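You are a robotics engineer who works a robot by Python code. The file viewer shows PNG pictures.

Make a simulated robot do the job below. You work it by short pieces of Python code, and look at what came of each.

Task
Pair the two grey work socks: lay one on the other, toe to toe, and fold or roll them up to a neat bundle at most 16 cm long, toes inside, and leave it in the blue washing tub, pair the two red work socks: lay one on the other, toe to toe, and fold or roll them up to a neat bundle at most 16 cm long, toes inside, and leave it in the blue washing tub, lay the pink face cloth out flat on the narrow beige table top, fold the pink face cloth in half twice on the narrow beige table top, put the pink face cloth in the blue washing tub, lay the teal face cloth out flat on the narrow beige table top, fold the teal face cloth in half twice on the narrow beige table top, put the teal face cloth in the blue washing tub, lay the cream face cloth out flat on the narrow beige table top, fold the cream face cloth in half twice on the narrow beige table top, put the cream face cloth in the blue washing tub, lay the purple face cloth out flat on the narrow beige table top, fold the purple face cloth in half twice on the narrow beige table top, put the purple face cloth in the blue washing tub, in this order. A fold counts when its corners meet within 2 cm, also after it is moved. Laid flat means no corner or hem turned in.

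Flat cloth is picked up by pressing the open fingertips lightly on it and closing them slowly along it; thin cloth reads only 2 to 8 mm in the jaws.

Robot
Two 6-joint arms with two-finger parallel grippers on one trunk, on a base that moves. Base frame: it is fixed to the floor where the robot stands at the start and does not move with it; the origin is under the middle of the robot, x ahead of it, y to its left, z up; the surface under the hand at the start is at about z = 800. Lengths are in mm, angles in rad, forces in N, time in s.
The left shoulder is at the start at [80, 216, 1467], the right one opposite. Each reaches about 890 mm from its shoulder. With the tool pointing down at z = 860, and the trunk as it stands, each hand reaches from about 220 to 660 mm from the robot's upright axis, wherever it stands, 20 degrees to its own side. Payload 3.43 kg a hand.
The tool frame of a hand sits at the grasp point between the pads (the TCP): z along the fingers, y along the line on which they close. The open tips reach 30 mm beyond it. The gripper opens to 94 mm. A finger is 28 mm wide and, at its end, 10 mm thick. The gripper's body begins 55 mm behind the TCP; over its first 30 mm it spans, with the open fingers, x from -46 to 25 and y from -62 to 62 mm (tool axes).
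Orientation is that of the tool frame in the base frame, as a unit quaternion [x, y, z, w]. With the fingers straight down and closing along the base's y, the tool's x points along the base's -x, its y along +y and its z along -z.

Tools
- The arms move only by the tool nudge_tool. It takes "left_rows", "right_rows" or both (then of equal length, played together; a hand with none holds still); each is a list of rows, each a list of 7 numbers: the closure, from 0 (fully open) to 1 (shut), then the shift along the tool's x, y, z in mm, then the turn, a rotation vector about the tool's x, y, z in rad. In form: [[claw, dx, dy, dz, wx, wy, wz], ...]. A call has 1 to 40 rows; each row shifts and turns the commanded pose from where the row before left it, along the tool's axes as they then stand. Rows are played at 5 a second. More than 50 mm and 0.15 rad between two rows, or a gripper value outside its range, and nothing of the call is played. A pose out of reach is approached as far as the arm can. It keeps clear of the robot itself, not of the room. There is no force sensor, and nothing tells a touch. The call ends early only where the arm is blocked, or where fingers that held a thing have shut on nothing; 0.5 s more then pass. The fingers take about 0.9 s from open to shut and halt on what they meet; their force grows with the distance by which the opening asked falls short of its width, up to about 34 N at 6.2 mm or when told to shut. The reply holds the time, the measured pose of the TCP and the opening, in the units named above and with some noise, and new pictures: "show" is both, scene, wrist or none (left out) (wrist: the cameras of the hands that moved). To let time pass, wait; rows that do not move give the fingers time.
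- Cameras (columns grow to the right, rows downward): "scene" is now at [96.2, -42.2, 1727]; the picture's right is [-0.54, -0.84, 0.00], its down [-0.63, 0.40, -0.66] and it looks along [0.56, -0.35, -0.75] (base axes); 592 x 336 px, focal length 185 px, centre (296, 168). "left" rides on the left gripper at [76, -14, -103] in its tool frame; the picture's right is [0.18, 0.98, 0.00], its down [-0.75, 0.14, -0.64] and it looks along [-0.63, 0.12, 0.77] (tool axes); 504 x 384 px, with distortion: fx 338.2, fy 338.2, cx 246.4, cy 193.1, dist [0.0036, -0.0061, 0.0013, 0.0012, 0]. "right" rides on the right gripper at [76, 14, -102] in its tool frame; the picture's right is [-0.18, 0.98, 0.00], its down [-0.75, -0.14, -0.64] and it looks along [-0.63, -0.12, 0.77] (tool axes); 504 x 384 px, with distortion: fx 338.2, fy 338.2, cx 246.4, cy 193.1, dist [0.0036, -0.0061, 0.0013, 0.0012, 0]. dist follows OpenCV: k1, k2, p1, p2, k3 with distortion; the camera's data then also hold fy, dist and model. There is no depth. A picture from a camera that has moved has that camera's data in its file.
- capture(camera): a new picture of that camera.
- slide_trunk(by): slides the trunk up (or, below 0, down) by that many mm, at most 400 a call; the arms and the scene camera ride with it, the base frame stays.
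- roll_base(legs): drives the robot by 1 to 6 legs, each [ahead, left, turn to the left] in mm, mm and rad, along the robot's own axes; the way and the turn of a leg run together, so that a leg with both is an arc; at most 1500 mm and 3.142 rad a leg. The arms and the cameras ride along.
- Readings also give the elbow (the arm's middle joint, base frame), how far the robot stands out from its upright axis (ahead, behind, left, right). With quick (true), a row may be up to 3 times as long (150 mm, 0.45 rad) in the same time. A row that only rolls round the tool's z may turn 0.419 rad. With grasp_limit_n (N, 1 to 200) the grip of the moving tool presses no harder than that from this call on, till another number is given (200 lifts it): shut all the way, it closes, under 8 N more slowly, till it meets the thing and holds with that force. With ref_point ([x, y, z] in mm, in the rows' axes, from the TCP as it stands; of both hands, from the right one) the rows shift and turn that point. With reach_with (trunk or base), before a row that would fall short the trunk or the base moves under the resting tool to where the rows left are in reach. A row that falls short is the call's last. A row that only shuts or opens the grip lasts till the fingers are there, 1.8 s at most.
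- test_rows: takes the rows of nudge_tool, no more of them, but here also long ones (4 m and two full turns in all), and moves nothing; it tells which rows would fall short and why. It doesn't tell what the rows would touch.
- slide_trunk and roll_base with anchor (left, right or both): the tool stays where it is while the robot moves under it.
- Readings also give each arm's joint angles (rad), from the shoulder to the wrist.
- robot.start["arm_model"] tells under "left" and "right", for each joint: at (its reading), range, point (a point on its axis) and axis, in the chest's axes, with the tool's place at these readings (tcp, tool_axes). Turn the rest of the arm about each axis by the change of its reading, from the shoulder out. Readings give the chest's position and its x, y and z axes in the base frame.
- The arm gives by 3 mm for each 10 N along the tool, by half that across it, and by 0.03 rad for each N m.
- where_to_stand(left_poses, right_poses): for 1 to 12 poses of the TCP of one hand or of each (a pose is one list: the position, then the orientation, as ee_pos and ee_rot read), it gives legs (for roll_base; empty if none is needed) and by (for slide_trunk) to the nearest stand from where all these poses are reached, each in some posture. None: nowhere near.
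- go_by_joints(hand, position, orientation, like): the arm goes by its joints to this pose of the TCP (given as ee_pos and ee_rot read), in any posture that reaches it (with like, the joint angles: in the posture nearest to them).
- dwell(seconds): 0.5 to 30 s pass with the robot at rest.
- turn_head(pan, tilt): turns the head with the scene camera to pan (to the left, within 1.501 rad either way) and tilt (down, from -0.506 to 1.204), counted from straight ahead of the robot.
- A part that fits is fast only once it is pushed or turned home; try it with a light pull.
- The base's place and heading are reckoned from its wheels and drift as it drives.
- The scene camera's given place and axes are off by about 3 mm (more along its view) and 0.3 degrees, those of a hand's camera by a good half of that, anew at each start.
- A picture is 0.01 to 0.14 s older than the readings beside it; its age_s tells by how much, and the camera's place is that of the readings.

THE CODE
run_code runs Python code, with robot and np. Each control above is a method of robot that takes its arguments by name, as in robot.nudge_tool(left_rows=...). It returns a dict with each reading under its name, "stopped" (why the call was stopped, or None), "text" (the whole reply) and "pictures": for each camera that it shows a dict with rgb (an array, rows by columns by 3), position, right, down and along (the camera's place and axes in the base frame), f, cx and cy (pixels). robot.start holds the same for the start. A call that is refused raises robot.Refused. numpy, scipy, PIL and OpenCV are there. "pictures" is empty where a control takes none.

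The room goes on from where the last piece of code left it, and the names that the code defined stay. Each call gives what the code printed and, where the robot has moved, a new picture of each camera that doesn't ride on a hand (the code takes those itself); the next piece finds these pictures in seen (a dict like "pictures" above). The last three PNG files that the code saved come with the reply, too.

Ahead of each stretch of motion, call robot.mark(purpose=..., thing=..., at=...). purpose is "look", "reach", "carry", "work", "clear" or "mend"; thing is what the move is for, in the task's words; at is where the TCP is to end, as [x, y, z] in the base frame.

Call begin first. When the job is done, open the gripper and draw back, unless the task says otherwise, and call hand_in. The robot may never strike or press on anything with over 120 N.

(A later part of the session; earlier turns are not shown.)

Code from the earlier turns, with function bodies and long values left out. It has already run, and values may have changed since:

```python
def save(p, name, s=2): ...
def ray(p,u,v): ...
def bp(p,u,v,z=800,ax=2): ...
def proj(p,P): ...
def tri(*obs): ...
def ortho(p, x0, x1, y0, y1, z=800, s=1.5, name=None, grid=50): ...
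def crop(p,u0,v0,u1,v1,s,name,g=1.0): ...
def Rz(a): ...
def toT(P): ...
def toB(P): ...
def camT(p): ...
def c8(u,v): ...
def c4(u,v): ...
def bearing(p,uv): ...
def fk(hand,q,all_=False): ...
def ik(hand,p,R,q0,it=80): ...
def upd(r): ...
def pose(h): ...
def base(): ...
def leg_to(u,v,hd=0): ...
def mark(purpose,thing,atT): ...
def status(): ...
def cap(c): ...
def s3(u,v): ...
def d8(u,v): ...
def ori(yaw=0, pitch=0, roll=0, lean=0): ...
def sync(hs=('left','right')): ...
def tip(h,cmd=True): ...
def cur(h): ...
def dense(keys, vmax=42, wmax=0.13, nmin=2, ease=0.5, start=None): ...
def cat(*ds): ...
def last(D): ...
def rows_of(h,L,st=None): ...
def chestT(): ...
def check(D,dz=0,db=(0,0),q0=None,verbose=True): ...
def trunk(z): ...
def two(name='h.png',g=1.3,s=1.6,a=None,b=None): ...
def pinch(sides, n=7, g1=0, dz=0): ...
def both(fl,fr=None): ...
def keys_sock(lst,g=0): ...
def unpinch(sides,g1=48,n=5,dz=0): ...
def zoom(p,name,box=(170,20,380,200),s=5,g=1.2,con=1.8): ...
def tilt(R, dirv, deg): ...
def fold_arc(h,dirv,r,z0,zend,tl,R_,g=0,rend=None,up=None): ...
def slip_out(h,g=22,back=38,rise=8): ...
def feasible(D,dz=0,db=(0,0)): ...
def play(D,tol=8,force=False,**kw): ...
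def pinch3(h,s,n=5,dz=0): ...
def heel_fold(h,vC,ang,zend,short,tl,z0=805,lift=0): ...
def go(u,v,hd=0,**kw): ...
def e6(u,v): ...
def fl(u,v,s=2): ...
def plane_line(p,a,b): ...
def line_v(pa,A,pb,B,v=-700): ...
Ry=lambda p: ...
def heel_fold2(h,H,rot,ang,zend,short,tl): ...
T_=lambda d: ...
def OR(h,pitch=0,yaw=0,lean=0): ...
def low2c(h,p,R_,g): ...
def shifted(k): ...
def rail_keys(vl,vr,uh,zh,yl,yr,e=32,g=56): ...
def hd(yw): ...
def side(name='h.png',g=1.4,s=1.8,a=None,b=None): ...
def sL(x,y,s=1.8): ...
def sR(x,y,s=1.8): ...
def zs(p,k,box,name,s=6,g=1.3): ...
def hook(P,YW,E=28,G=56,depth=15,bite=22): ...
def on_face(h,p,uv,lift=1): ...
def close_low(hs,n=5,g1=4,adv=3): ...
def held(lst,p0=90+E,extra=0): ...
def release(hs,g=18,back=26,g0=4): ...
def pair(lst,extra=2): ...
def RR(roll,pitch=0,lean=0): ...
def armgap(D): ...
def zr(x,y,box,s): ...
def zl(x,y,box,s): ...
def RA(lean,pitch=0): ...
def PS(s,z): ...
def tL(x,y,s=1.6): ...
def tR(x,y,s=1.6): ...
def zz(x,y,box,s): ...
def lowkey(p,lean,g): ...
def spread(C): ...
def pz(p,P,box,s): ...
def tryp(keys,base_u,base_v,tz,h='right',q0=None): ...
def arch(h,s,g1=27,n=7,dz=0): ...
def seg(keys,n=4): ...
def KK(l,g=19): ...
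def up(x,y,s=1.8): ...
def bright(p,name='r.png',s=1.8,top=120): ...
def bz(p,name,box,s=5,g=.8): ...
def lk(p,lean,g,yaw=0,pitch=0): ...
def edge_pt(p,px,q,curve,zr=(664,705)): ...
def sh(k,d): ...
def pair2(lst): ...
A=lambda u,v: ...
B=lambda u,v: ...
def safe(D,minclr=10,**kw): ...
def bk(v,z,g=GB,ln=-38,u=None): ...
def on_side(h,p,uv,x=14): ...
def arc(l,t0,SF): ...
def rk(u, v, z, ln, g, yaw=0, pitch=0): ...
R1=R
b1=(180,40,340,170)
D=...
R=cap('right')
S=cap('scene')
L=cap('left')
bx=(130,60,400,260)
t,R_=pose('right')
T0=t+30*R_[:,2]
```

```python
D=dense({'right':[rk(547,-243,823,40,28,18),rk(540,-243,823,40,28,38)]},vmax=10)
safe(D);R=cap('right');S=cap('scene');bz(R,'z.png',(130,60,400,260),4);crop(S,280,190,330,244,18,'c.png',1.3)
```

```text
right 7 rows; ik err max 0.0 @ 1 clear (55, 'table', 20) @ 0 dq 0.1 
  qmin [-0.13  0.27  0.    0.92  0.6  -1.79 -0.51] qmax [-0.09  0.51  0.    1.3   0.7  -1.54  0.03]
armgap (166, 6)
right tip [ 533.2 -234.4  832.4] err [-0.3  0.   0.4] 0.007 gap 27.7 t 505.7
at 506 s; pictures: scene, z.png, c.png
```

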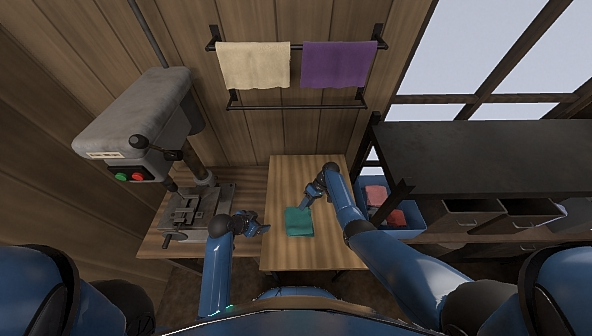

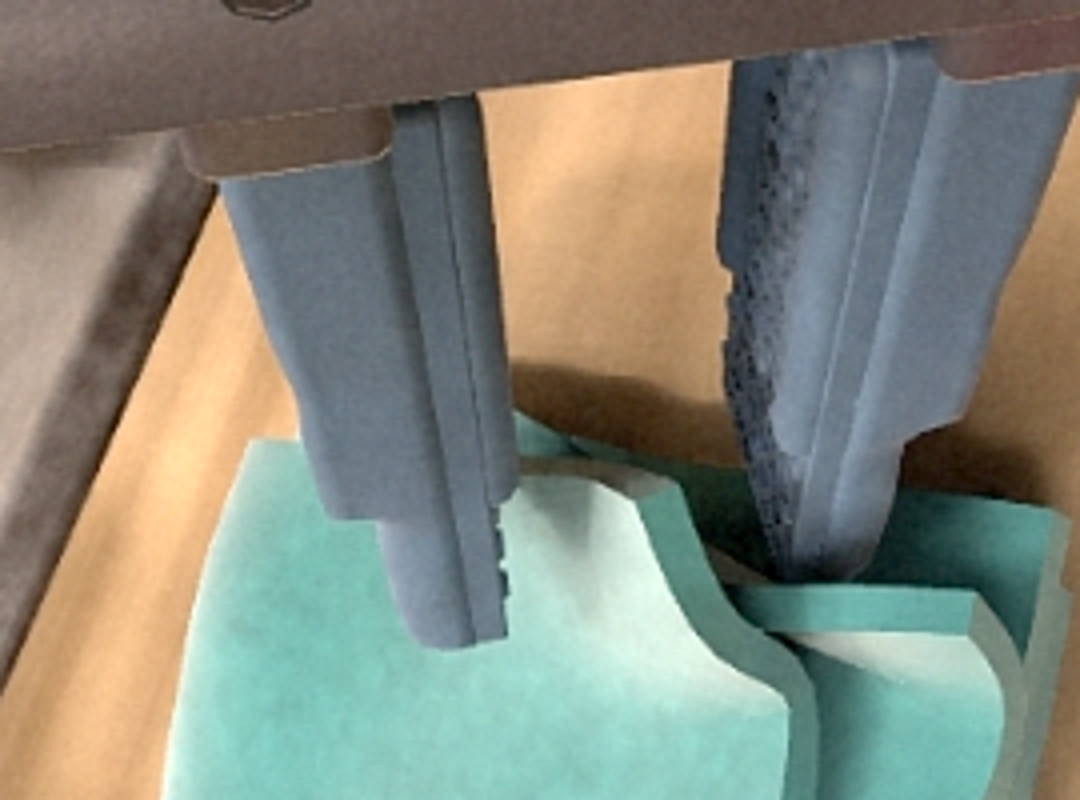

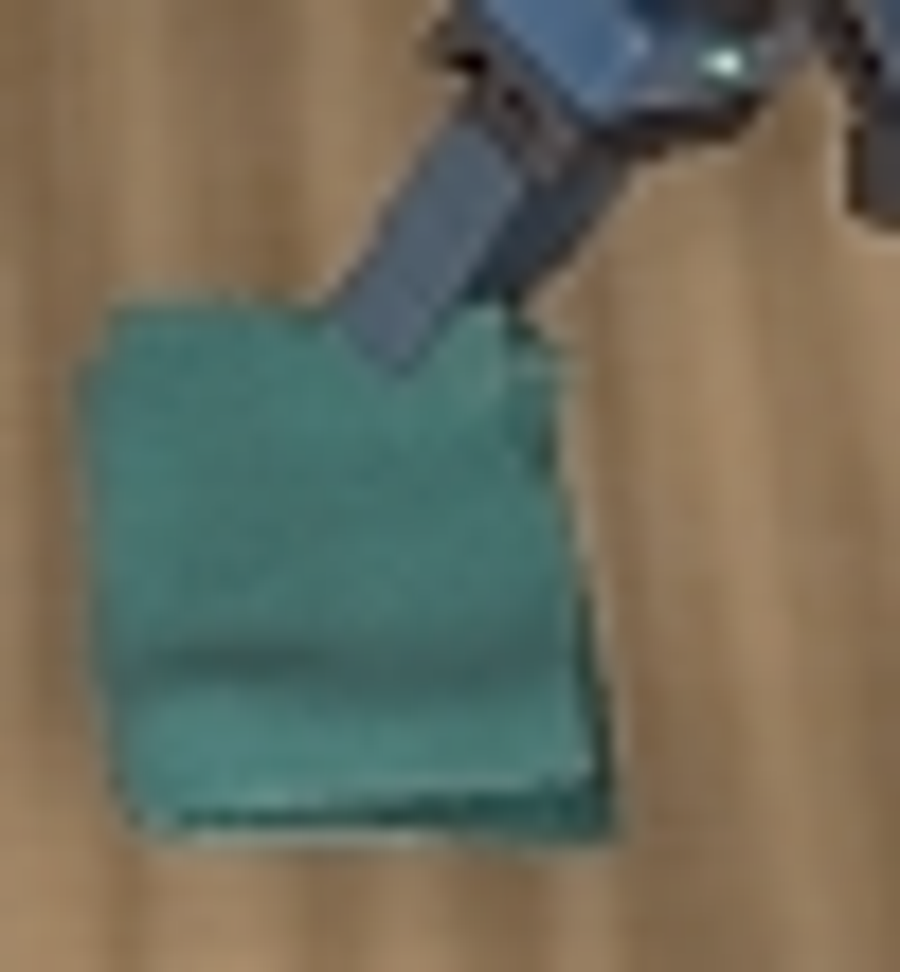

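```python
t,R_=pose('right');T0=t+30*R_[:,2];L=cap('left')
for nm,px in(('L4',(660,494)),('L3',(972,610))):
  for x in(0,7,14,21,28,35):
    q=on_side('right',R,zz(*px,bx,4),x);X=T0+R_@q;print(nm,x,q,X.round(),'S',((proj(S,X)[0]-[280,190]+.5)*18).round(),'L',pz(L,X,(80,20,260,170),6))
bz(L,'z2.png',(80,20,260,170),6);crop(S,296,198,318,218,44,'c.png',1.2);print('L2',bp(R,*zz(1052,508,bx,4),809).round(1))
```

```text
L4 0 [-0.  -6.   1.4] [ 536. -237.  828.] S [407. 344.] L [625. 178.]
L4 7 [  7.   -4.1 -11. ] [ 534. -247.  838.] S [444. 331.] L [683. 116.]
L4 14 [ 14.   -2.3 -23.3] [ 532. -256.  849.] S [482. 319.] L [740.  55.]
L4 21 [ 21.   -0.4 -35.6] [ 531. -266.  859.] S [521. 306.] L [797.  -6.]
L4 28 [ 28.    1.4 -48. ] [ 529. -275.  870.] S [560. 292.] L [854. -67.]
L4 35 [ 35.    3.3 -60.3] [ 528. -285.  880.] S [601. 278.] L [ 911. -127.]
L3 0 [ -0.  -53.6  49.3] [ 539. -241.  760.] S [415. 438.] L [559. 495.]
L3 7 [  7.  -47.4  32.5] [ 537. -251.  777.] S [450. 419.] L [619. 410.]
L3 14 [ 14.  -41.1  15.8] [ 535. -260.  794.] S [485. 399.] L [679. 324.]
L3 21 [ 21.  -34.9  -0.9] [ 534. -269.  811.] S [522. 378.] L [740. 238.]
L3 28 [ 28.  -28.7 -17.7] [ 532. -278.  827.] S [560. 357.] L [801. 150.]
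L3 35 [ 35.  -22.5 -34.4] [ 530. -287.  844.] S [599. 335.] L [864.  61.]
L2 [ 546.2 -273.8  809. ]
at 506 s; pictures: z2.png, c.png
```

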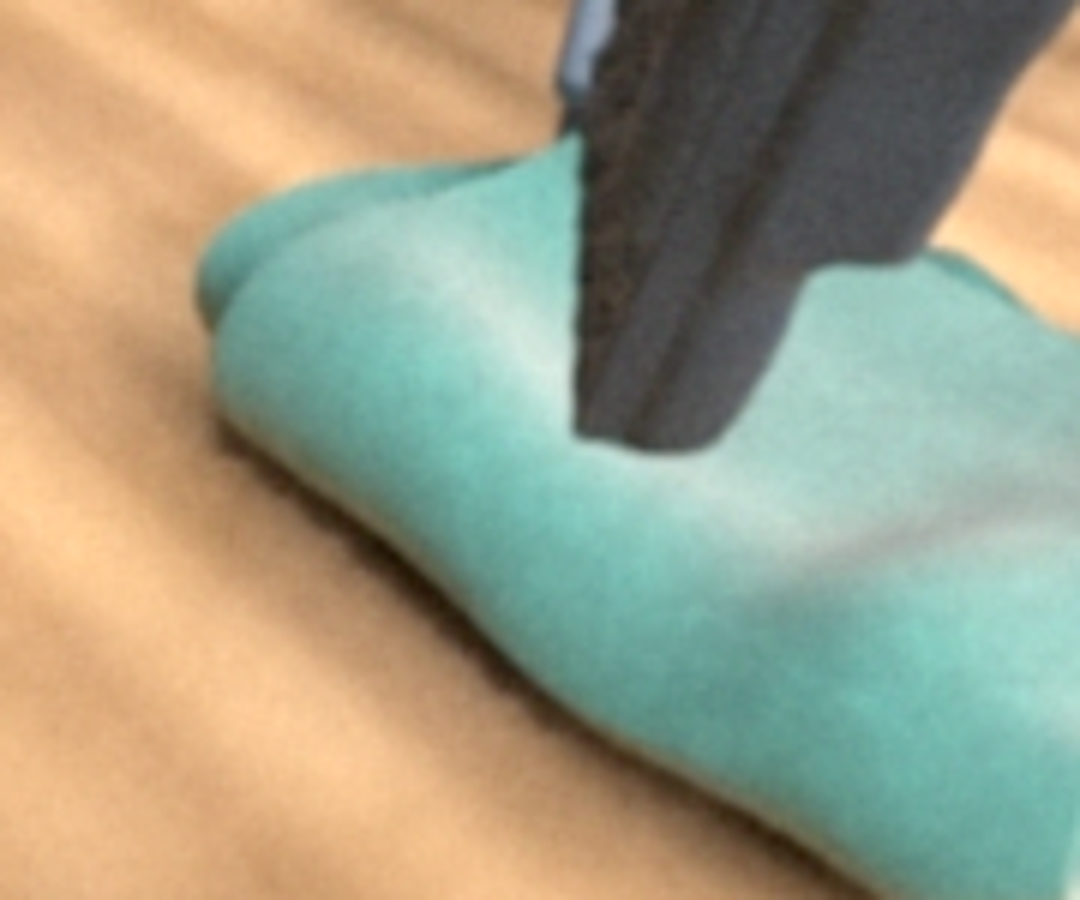

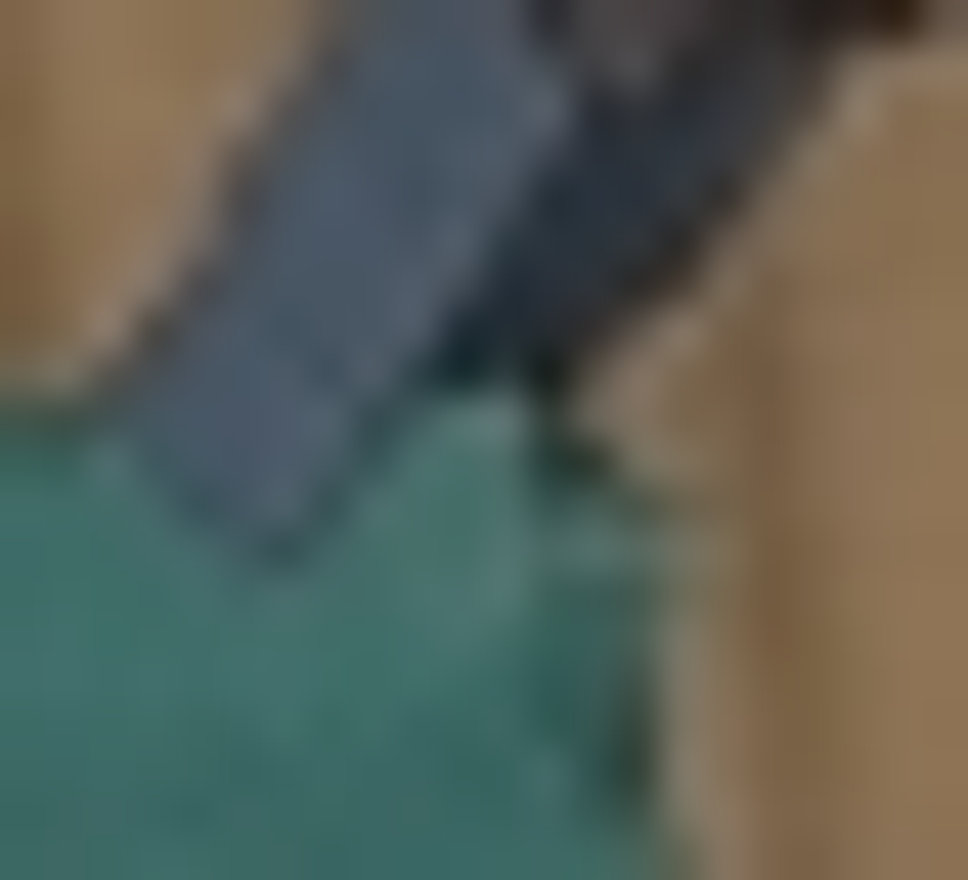

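```python
D=dense({'right':[rk(539,-244,831,40,26,38)]},vmax=6)
safe(D);Ra=cap('right');bz(Ra,'z.png',(130,60,400,260),4)
```

```text
right 3 rows; ik err max 0.0 @ 1 clear (58, 'table', 26) @ 0 dq 0.01 
  qmin [-0.13  0.5   0.    0.93  0.6  -1.81 -0.5 ] qmax [-0.13  0.51  0.    0.96  0.61 -1.8  -0.49]
armgap (166, 2)
right tip [ 533.  -236.9  839.2] err [-0.  -0.9 -0.1] 0.007 gap 24.8 t 506.8
at 507 s; pictures: scene, z.png
```

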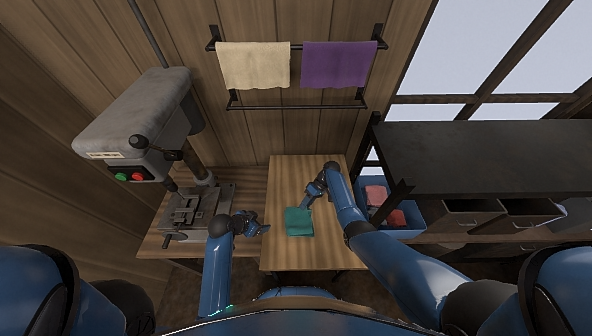

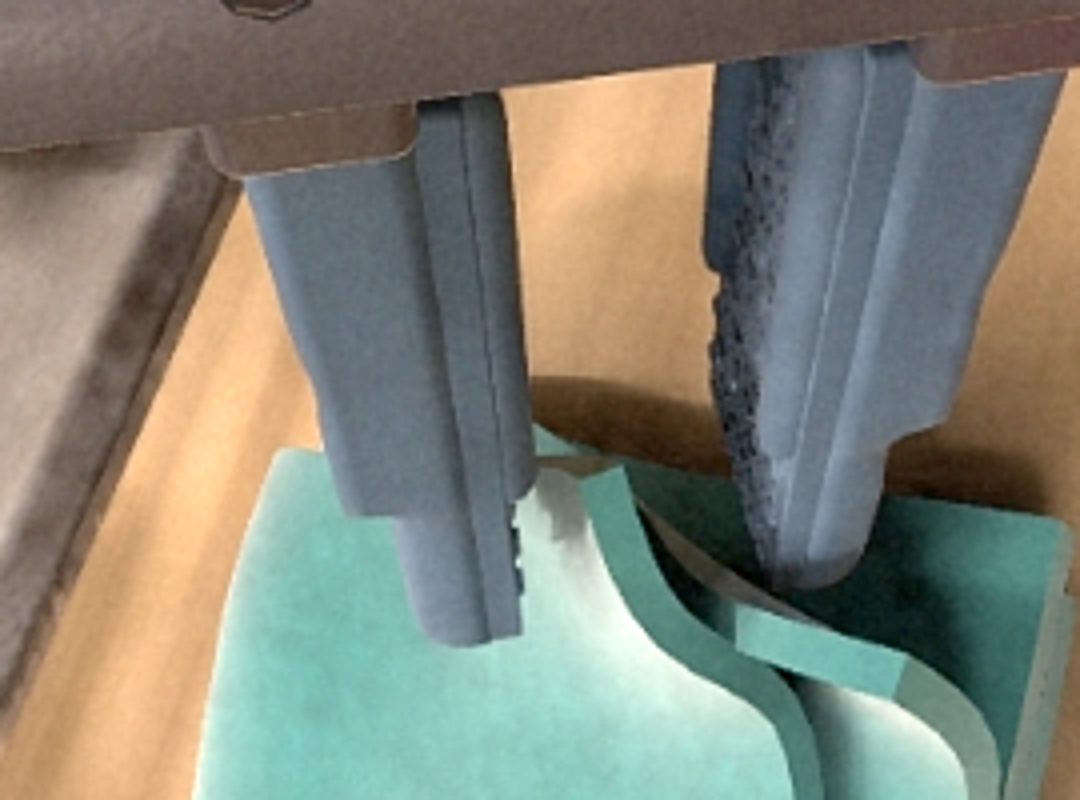

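```python
D=dense({'right':[rk(546,-252,832,40,26,38)]},vmax=6)
play(D);Ra=cap('right');bz(Ra,'z.png',(130,60,400,260),4);S=cap('scene');crop(S,296,198,318,218,44,'c.png',1.2)
```

```text
right tip [ 539.7 -244.5  839.8] err [-0.3 -0.5 -0.5] 0.007 gap 24.8 t 507.7
at 508 s; pictures: scene, z.png, c.png
```

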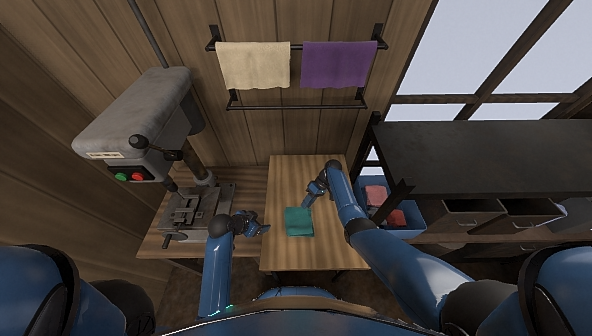

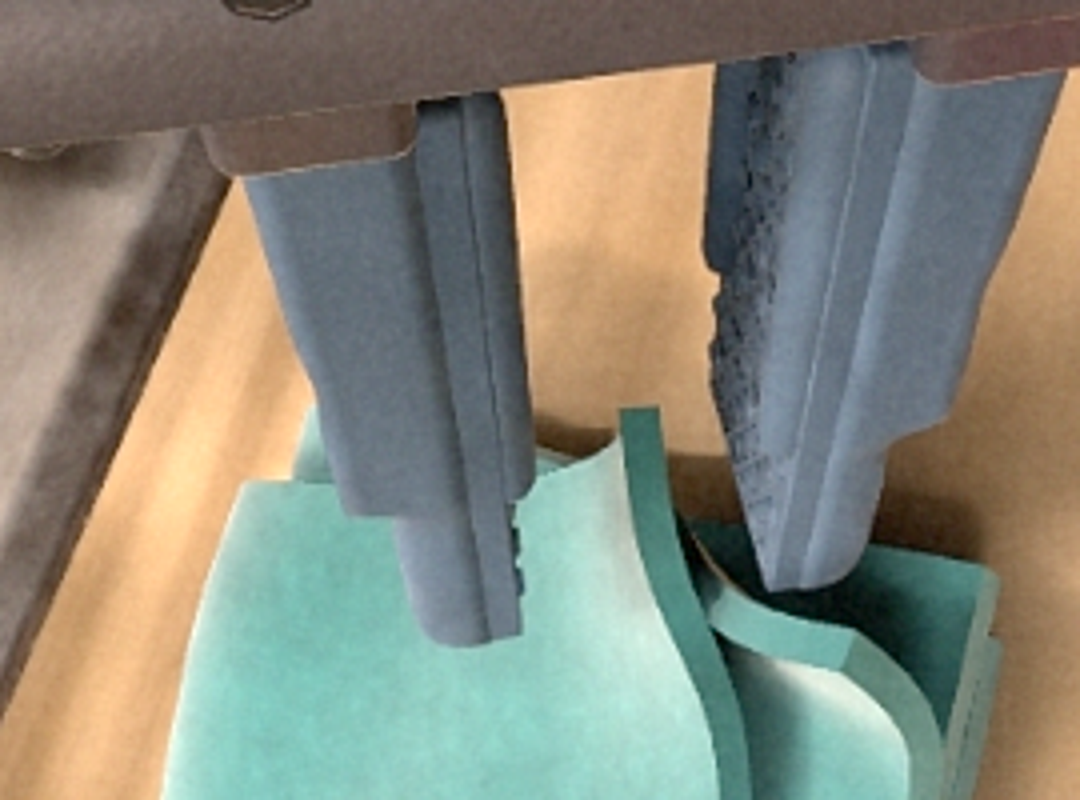

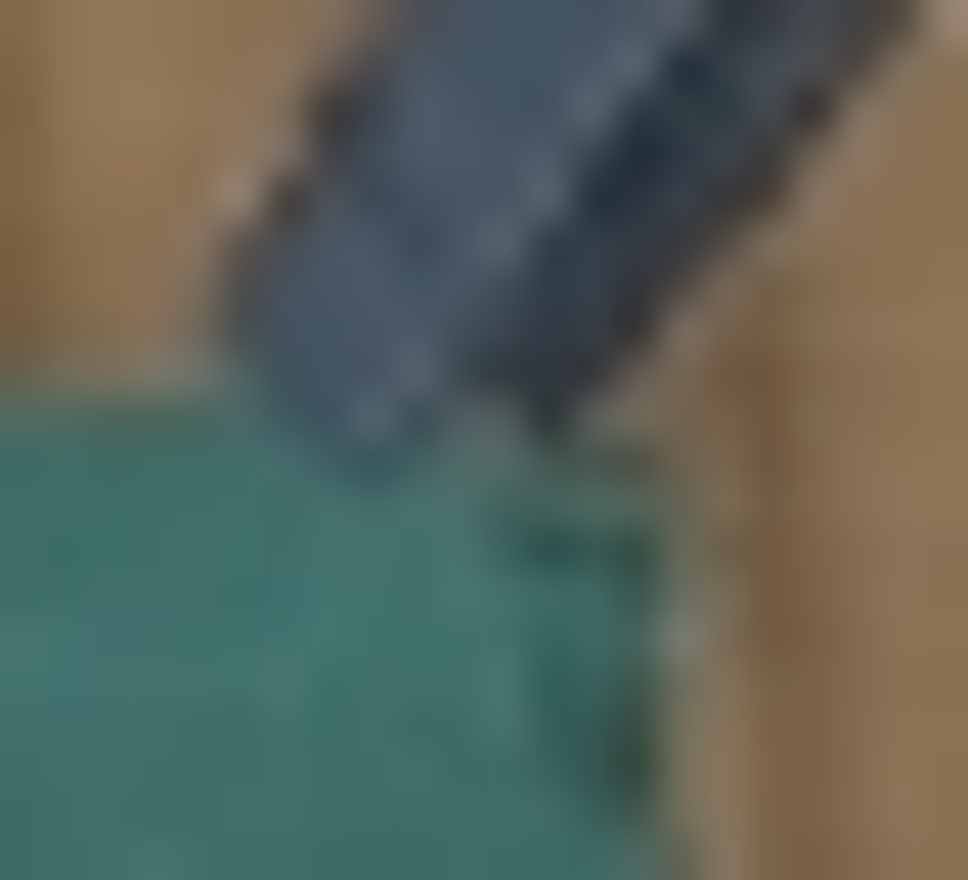

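```python
Ls=[]
for f in(.33,.66,1,1):
    g_=26+(3-26)*f;k=rk(546,-252,832,40,g_,38);Ls.append((k[0]-k[1][:,2]*3*f+k[1][:,1]*4*f,k[1],g_ if f<1 else 0))
play({'right':Ls});R=cap('right');bz(R,'z.png',(130,60,400,260),4);S=cap('scene');crop(S,280,190,330,244,18,'c.png',1.3)
```

```text
right tip [ 544.6 -250.4  837.6] err [-0.1 -0.3 -0.2] 0.007 gap 2.5 t 508.9
at 509 s; pictures: scene, z.png, c.png
```

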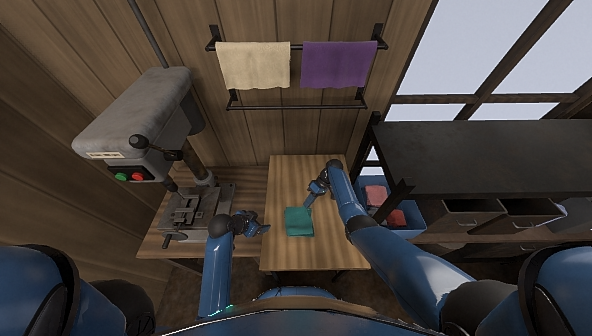

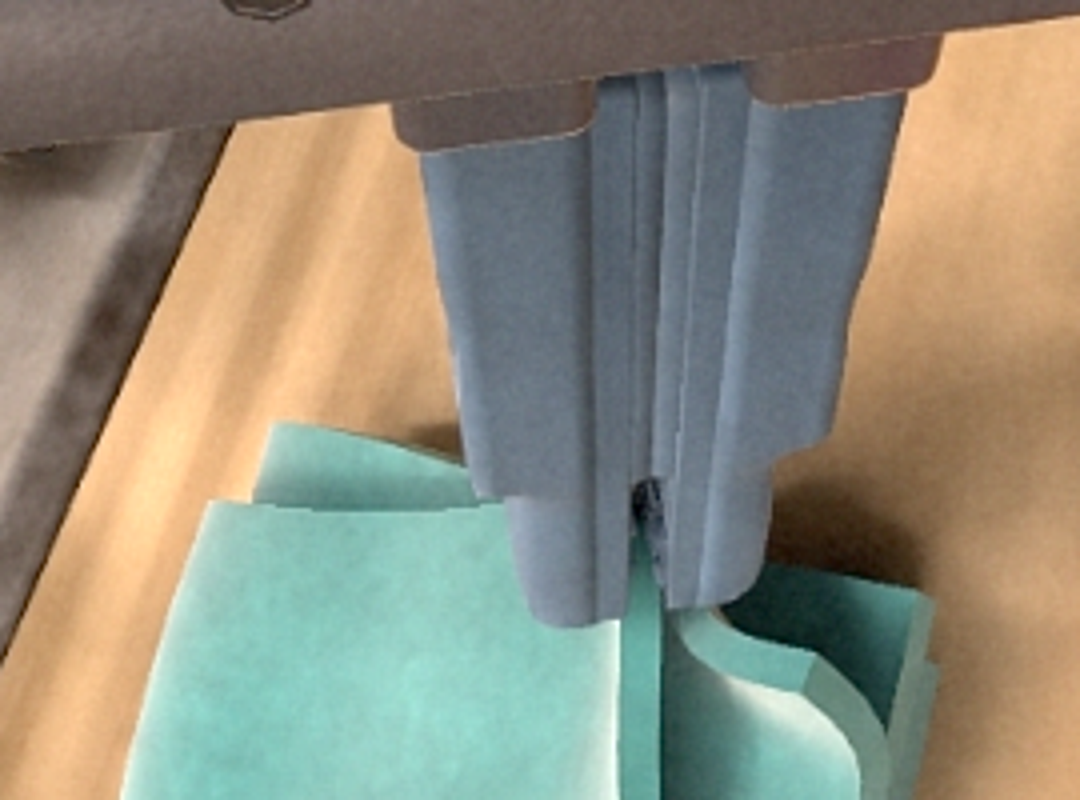

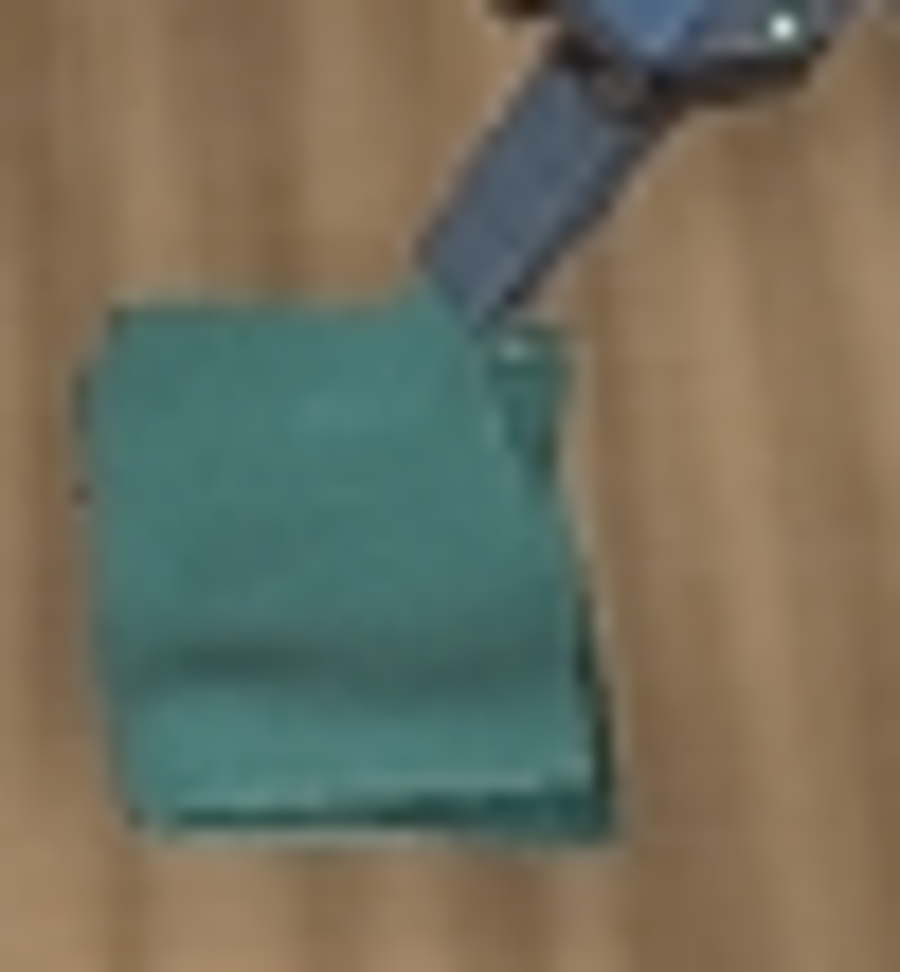

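```python
D=dense({'right':[((538,-252,847),ori(yaw=36,lean=42),0),((524,-254,844),ori(yaw=32,lean=45),0),((526,-256,832),ori(yaw=31,lean=48),0),((531,-259,822),ori(yaw=31,lean=50),0)]},vmax=9)
safe(D);R=cap('right');L=cap('left');bright(R);S=cap('scene');crop(S,280,190,330,244,18,'c.png',1.3);bz(L,'z2.png',(0,0,260,170),4)
```

```text
right 7 rows; ik err max 0.0 @ 5 clear (27, 'table', 20) @ 6 dq 0.1 
  qmin [-0.1   0.45  0.    0.74  0.61 -1.85 -0.57] qmax [-0.02  0.54  0.    1.02  0.74 -1.76 -0.45]
armgap (186, 2)
right tip [ 531.5 -258.8  822.4] err [0.3 0.1 0.4] 0.005 gap 2.5 t 510.5
at 511 s; pictures: scene, r.png, c.png, z2.png
```

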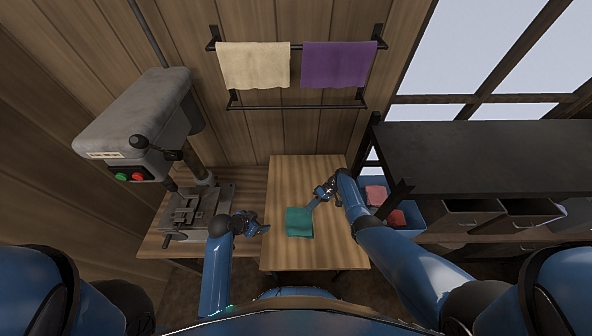

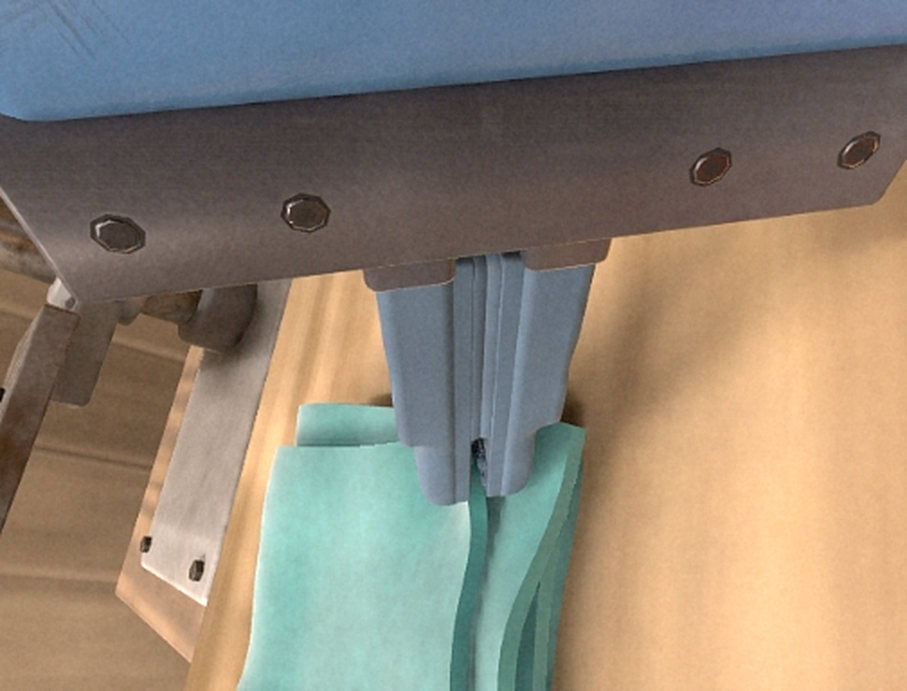

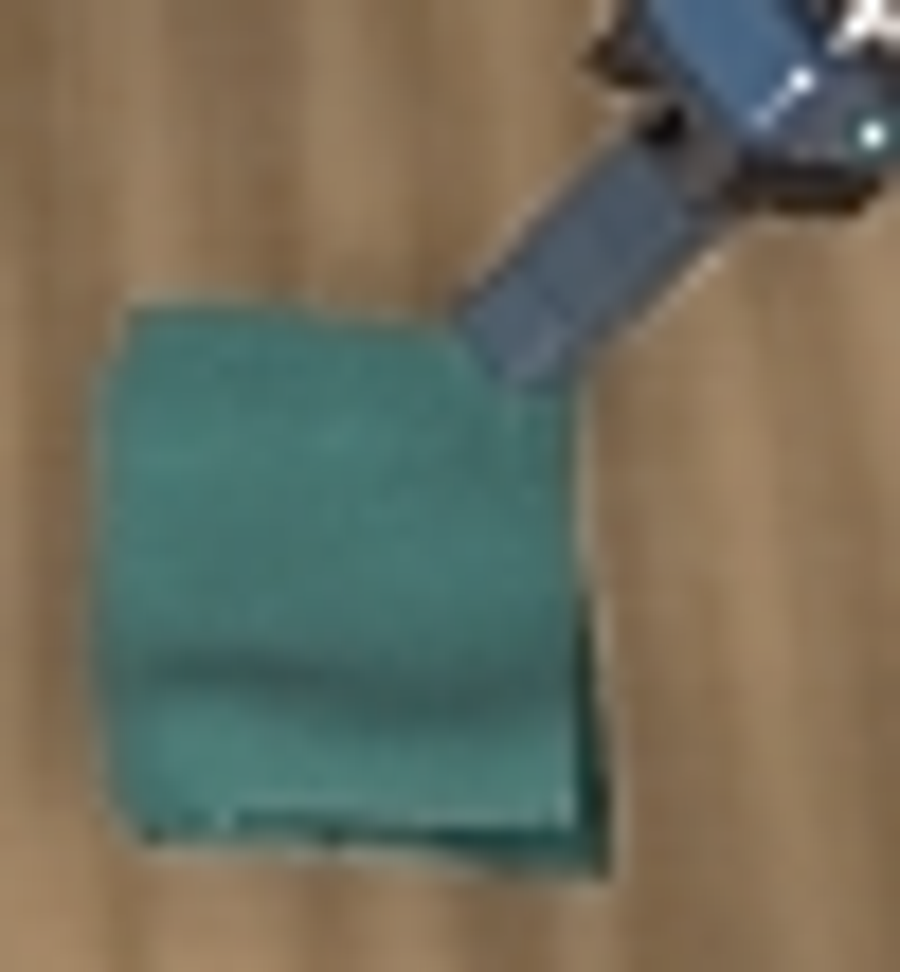

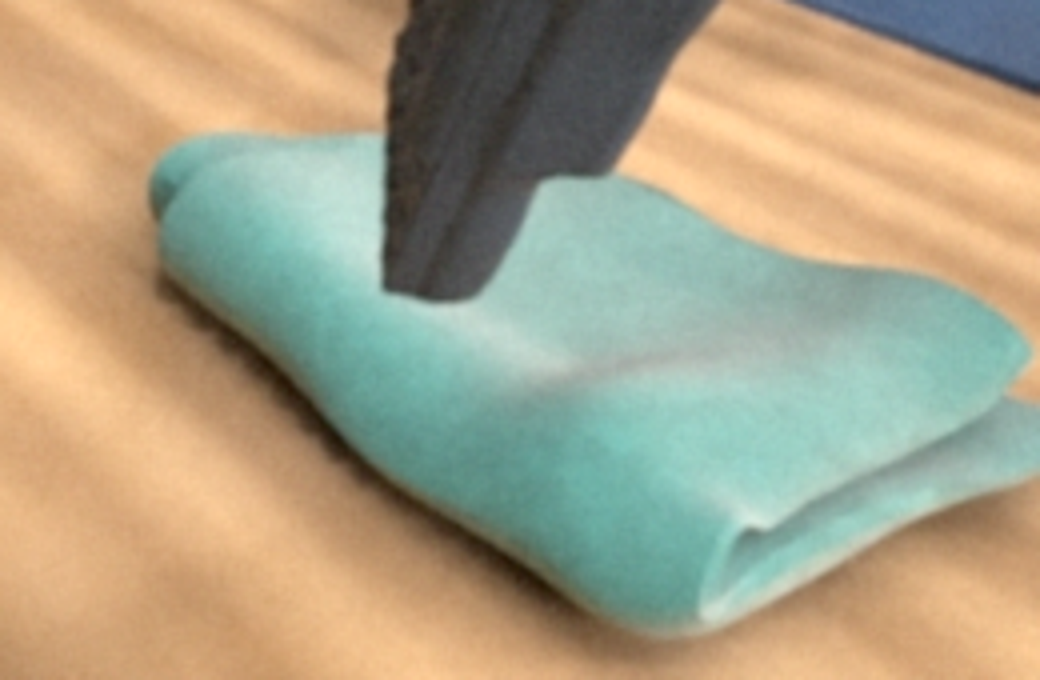

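```python
bx2=(140,0,260,180);bz(R,'z.png',bx2,6)
print('L3',[bp(R,*up(583,428),z).round(1) for z in(811,814,817)])
print('loop in',bp(R,*up(298,425),815).round(1),'loop out',bp(R,*up(268,465),815).round(1))
```

```text
L3 [array([ 538.6, -287.1,  811. ]), array([ 537.9, -289.6,  814. ]), array([ 537.2, -292.1,  817. ])]
loop in [ 540.1 -143.7  815. ] loop out [ 523.2 -124.   815. ]
at 511 s; pictures: z.png
```

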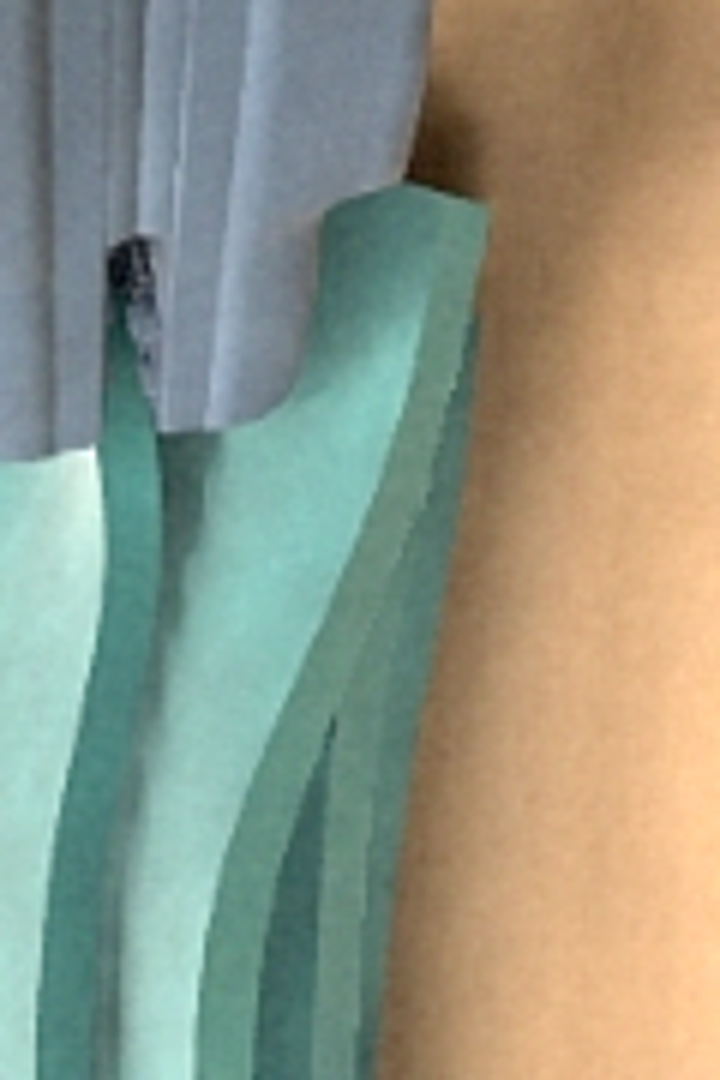

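```python
mark('work','teal face cloth',(492,-164,842))
OP=ori(yaw=-90)
D=dense({'left':[((482,-135,868),ori(yaw=-72,pitch=10),55),((490,-165,840),OP,46),((490,-165,822),OP,46),((490,-165,810.5),OP,46)]},vmax=[36,24,14,8],wmax=.14)
safe(D);La=cap('left');R=cap('right');two(a=La,b=R)
```

```text
left 14 rows; ik err max 0.0 @ 13 clear (94, 'table', 30) @ 13 dq 0.08 
  qmin [-0.43 -0.28  0.    1.54 -0.   -1.82 -1.14] qmax [ 0.01  0.17  0.    2.2   0.35 -1.52 -0.7 ]
armgap (59, 10)
left tip [ 490.1 -166.3  813.7] err [-0.1 -1.4  3.2] 0.008 gap 45.0 t 513.9
at 514 s; pictures: scene, h.png
```

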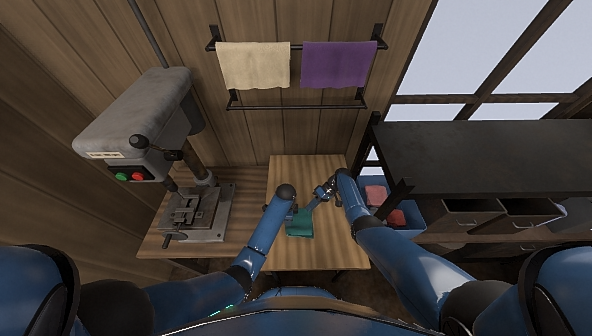

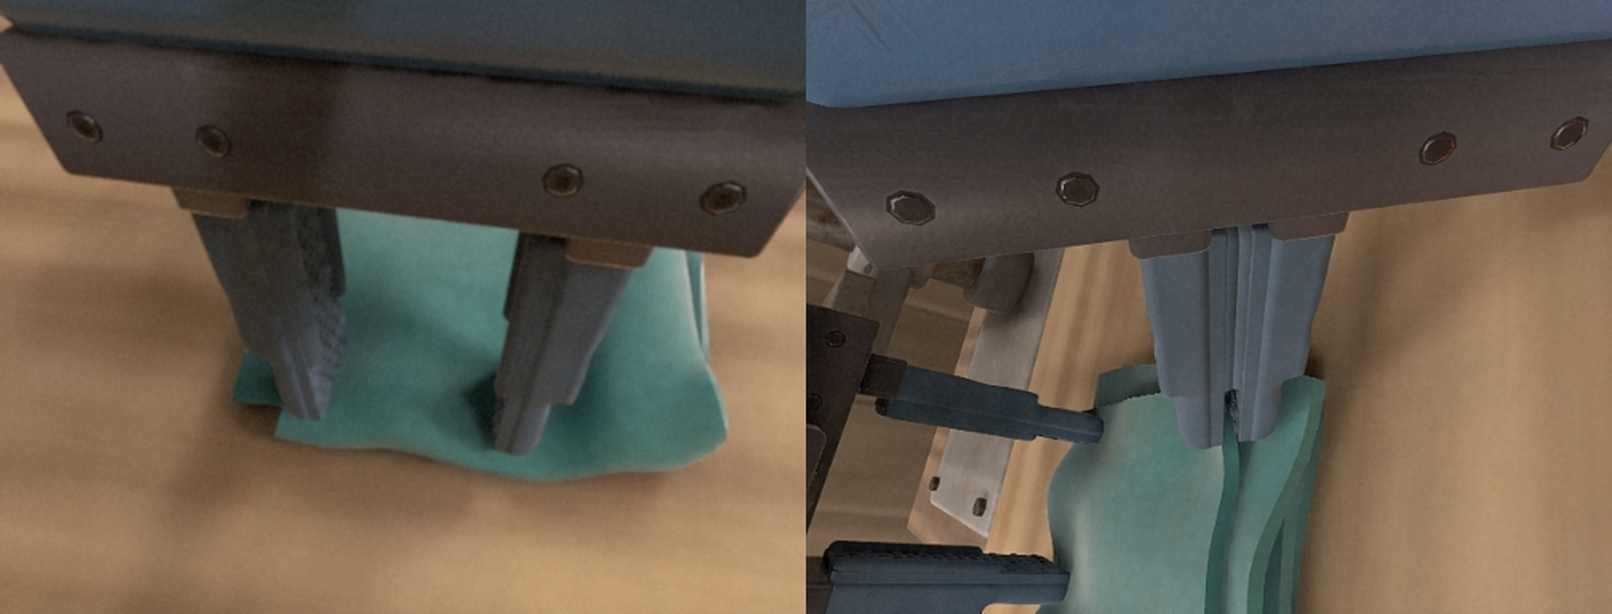

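```python
t,R_,_=cur('right');yu=R_[:,1]*np.sign(R_[2,1]);g=14;t1=t+yu*(g-3)/2;b=-R_[:,2]*[1,1,0];b/=np.linalg.norm(b)
Dr=[(t+yu*(g-3)/4,R_,g*.7),(t1,R_,g),(t1+b*5+[0,0,1],R_,g),(t1+b*15+[0,0,4],R_,g),(t1+b*24+[0,0,14],R_,g)]
D={'right':Dr,'left':[cur('left')]*len(Dr)}
PKL=(np.array([440,-40,915.]),ori(yaw=-40,pitch=32),60)
D=cat(D,dense({'left':[((490,-165,842),OP,46),((475,-120,885),ori(yaw=-70,pitch=12),52),PKL],'right':[((535,-290,862),ori(yaw=25,lean=35,pitch=4),35),((510,-295,875),ori(yaw=18,lean=15,pitch=12),65),(np.array([488,-285,872.]),ori(yaw=12,pitch=20),92)]},start=last(D),vmax=34,wmax=.14))
mark('clear','teal face cloth',(478,-287,900))
safe(D);R=cap('right');L=cap('left');S=cap('scene');two();bz(R,'z.png',(180,40,340,170),7);R1=R;crop(S,280,190,330,244,18,'c.png',1.3)
```

```text
right 18 rows; ik err max 0.0 @ 2 clear (29, 'table', 20) @ 0 dq 0.23 
  qmin [-0.39 -0.08  0.    0.74 -0.06 -1.84 -0.57] qmax [ 0.01  0.56  0.    1.97  0.75 -1.55  0.16]
left 18 rows; ik err max 0.0 @ 5 clear (94, 'table', 30) @ 0 dq 0.1 
  qmin [-0.43 -0.31  0.    1.54  0.   -1.85 -1.14] qmax [ 0.13  0.17  0.    2.25  0.4  -1.54 -0.76]
armgap (56, 1)
right tip [ 488.3 -285.8  871.5] err [ 0.1 -1.  -0.6] 0.008 gap 90.4 t 518.2
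left tip [439.4 -40.3 915.3] err [-0.8 -0.2  0.2] 0.009 gap 59.8 t 518.2
at 518 s; pictures: scene, h.png, z.png, c.png
```

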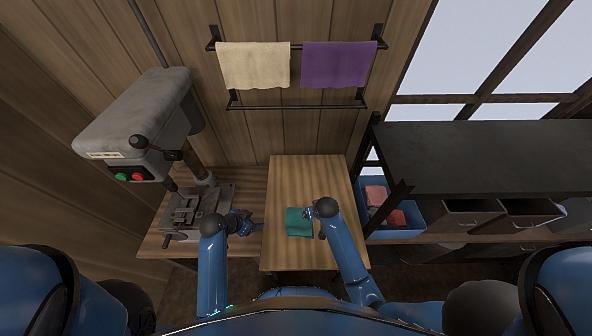

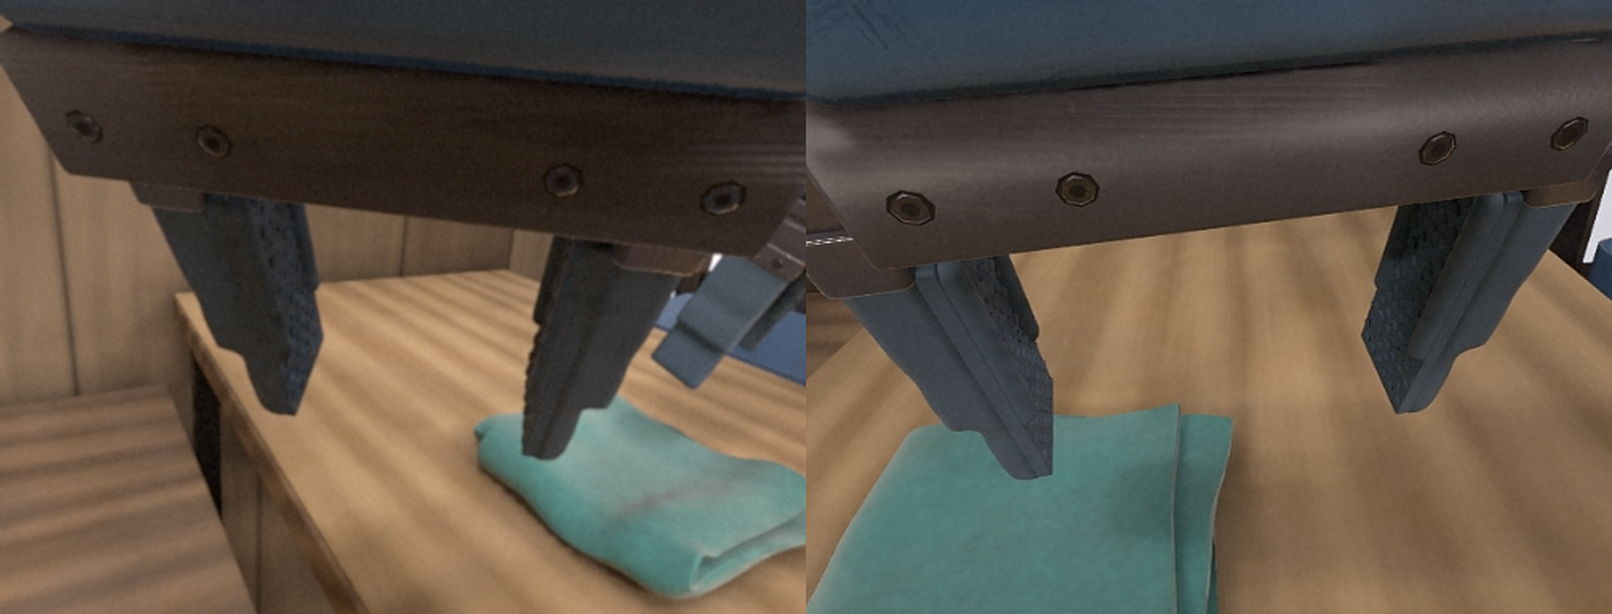

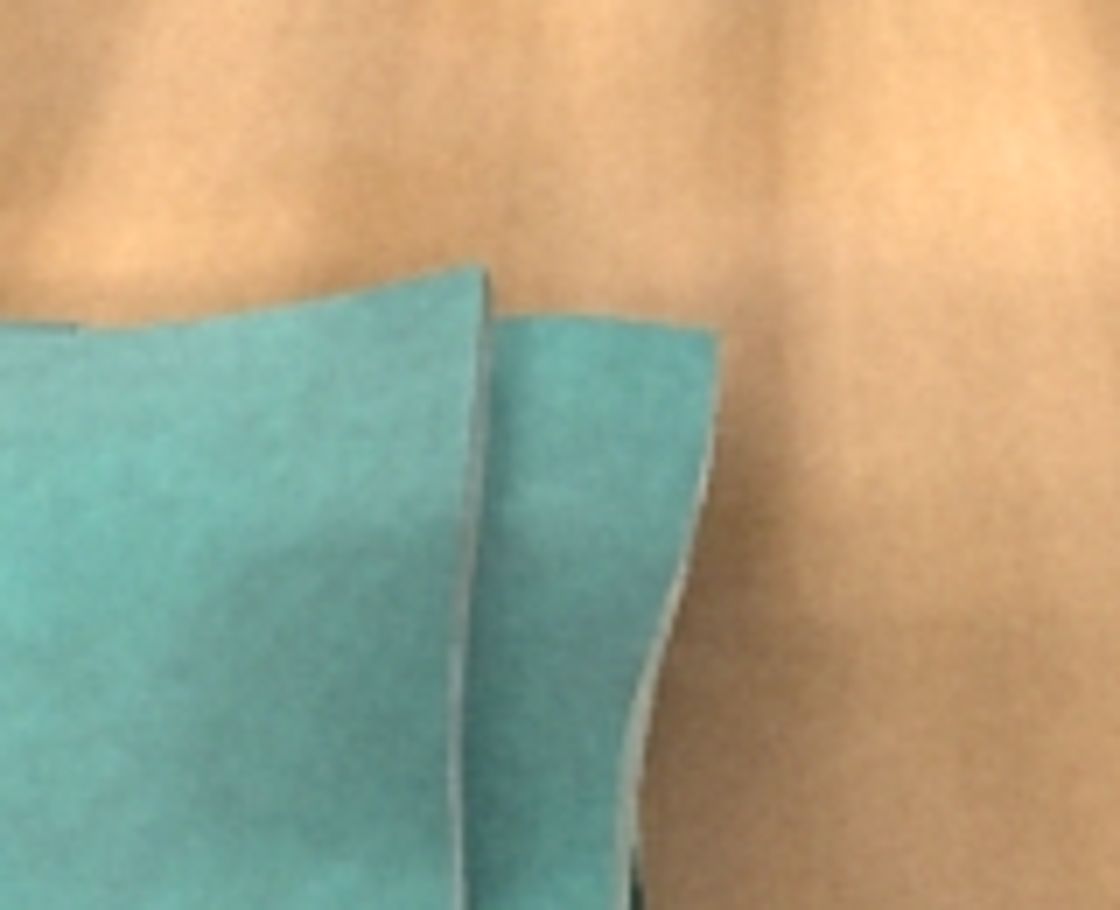

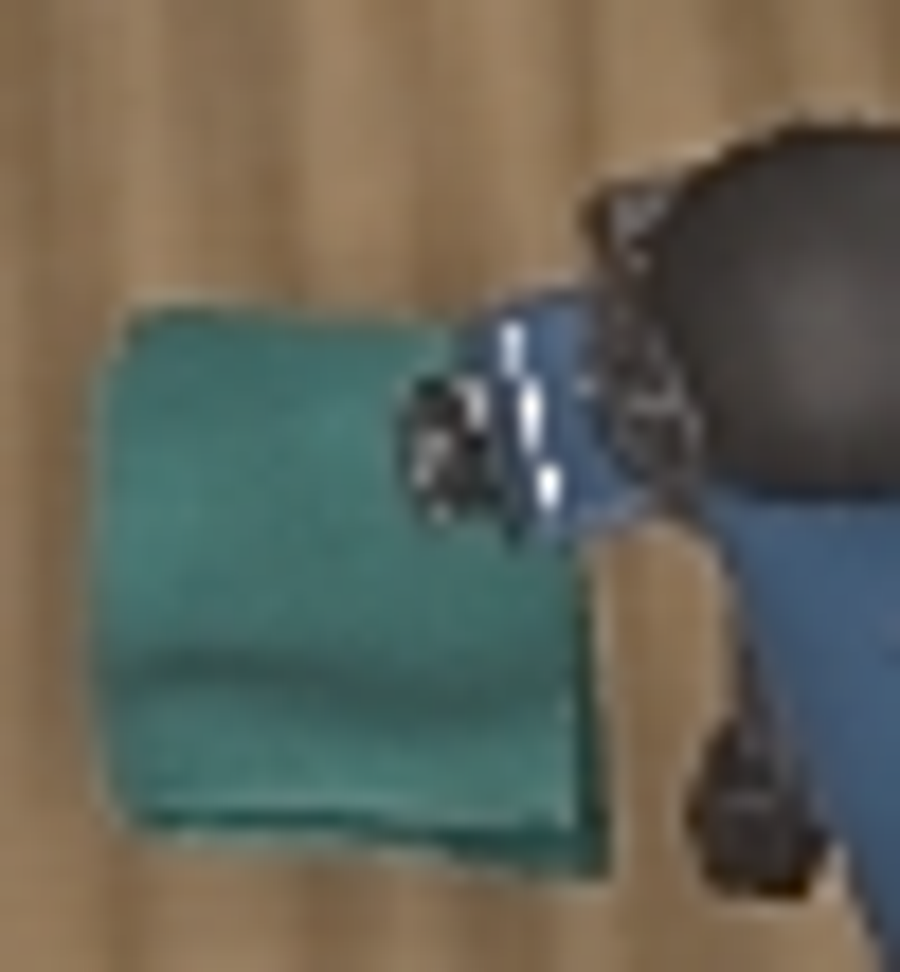

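```python
for z in (814,817,820,823,826): print(z,'L3',bp(R,*zz(718,329,b1,7),z).round(1),'L4',bp(R,*zz(481,264,b1,7),z).round(1))
print('L4 tri',tri((R,*zz(481,264,b1,7)),(L,*tL(617,398))))
print('L2 edge',bp(R,*tR(1214,545),808).round(1),bp(R,*tR(1218,610),808).round(1))
ortho(R,440,580,-320,-140,818,5,'o.png',grid=20);bz(L,'z2.png',(0,0,230,150),5)
```

```text
814 L3 [ 544.  -286.9  814. ] L4 [ 554.6 -262.9  814. ]
817 L3 [ 540.7 -287.1  817. ] L4 [ 551.  -263.5  817. ]
820 L3 [ 537.3 -287.3  820. ] L4 [ 547.5 -264.2  820. ]
823 L3 [ 534.  -287.5  823. ] L4 [ 543.9 -264.8  823. ]
826 L3 [ 530.6 -287.7  826. ] L4 [ 540.4 -265.5  826. ]
L4 tri (array([ 529.68716715, -267.13219865,  830.29964429]), [array([-0.3, -5.9]), array([1.3, 3.2])])
L2 edge [ 487.6 -281.   808. ] [ 465.4 -283.1  808. ]
at 518 s; pictures: o.png, z2.png
```

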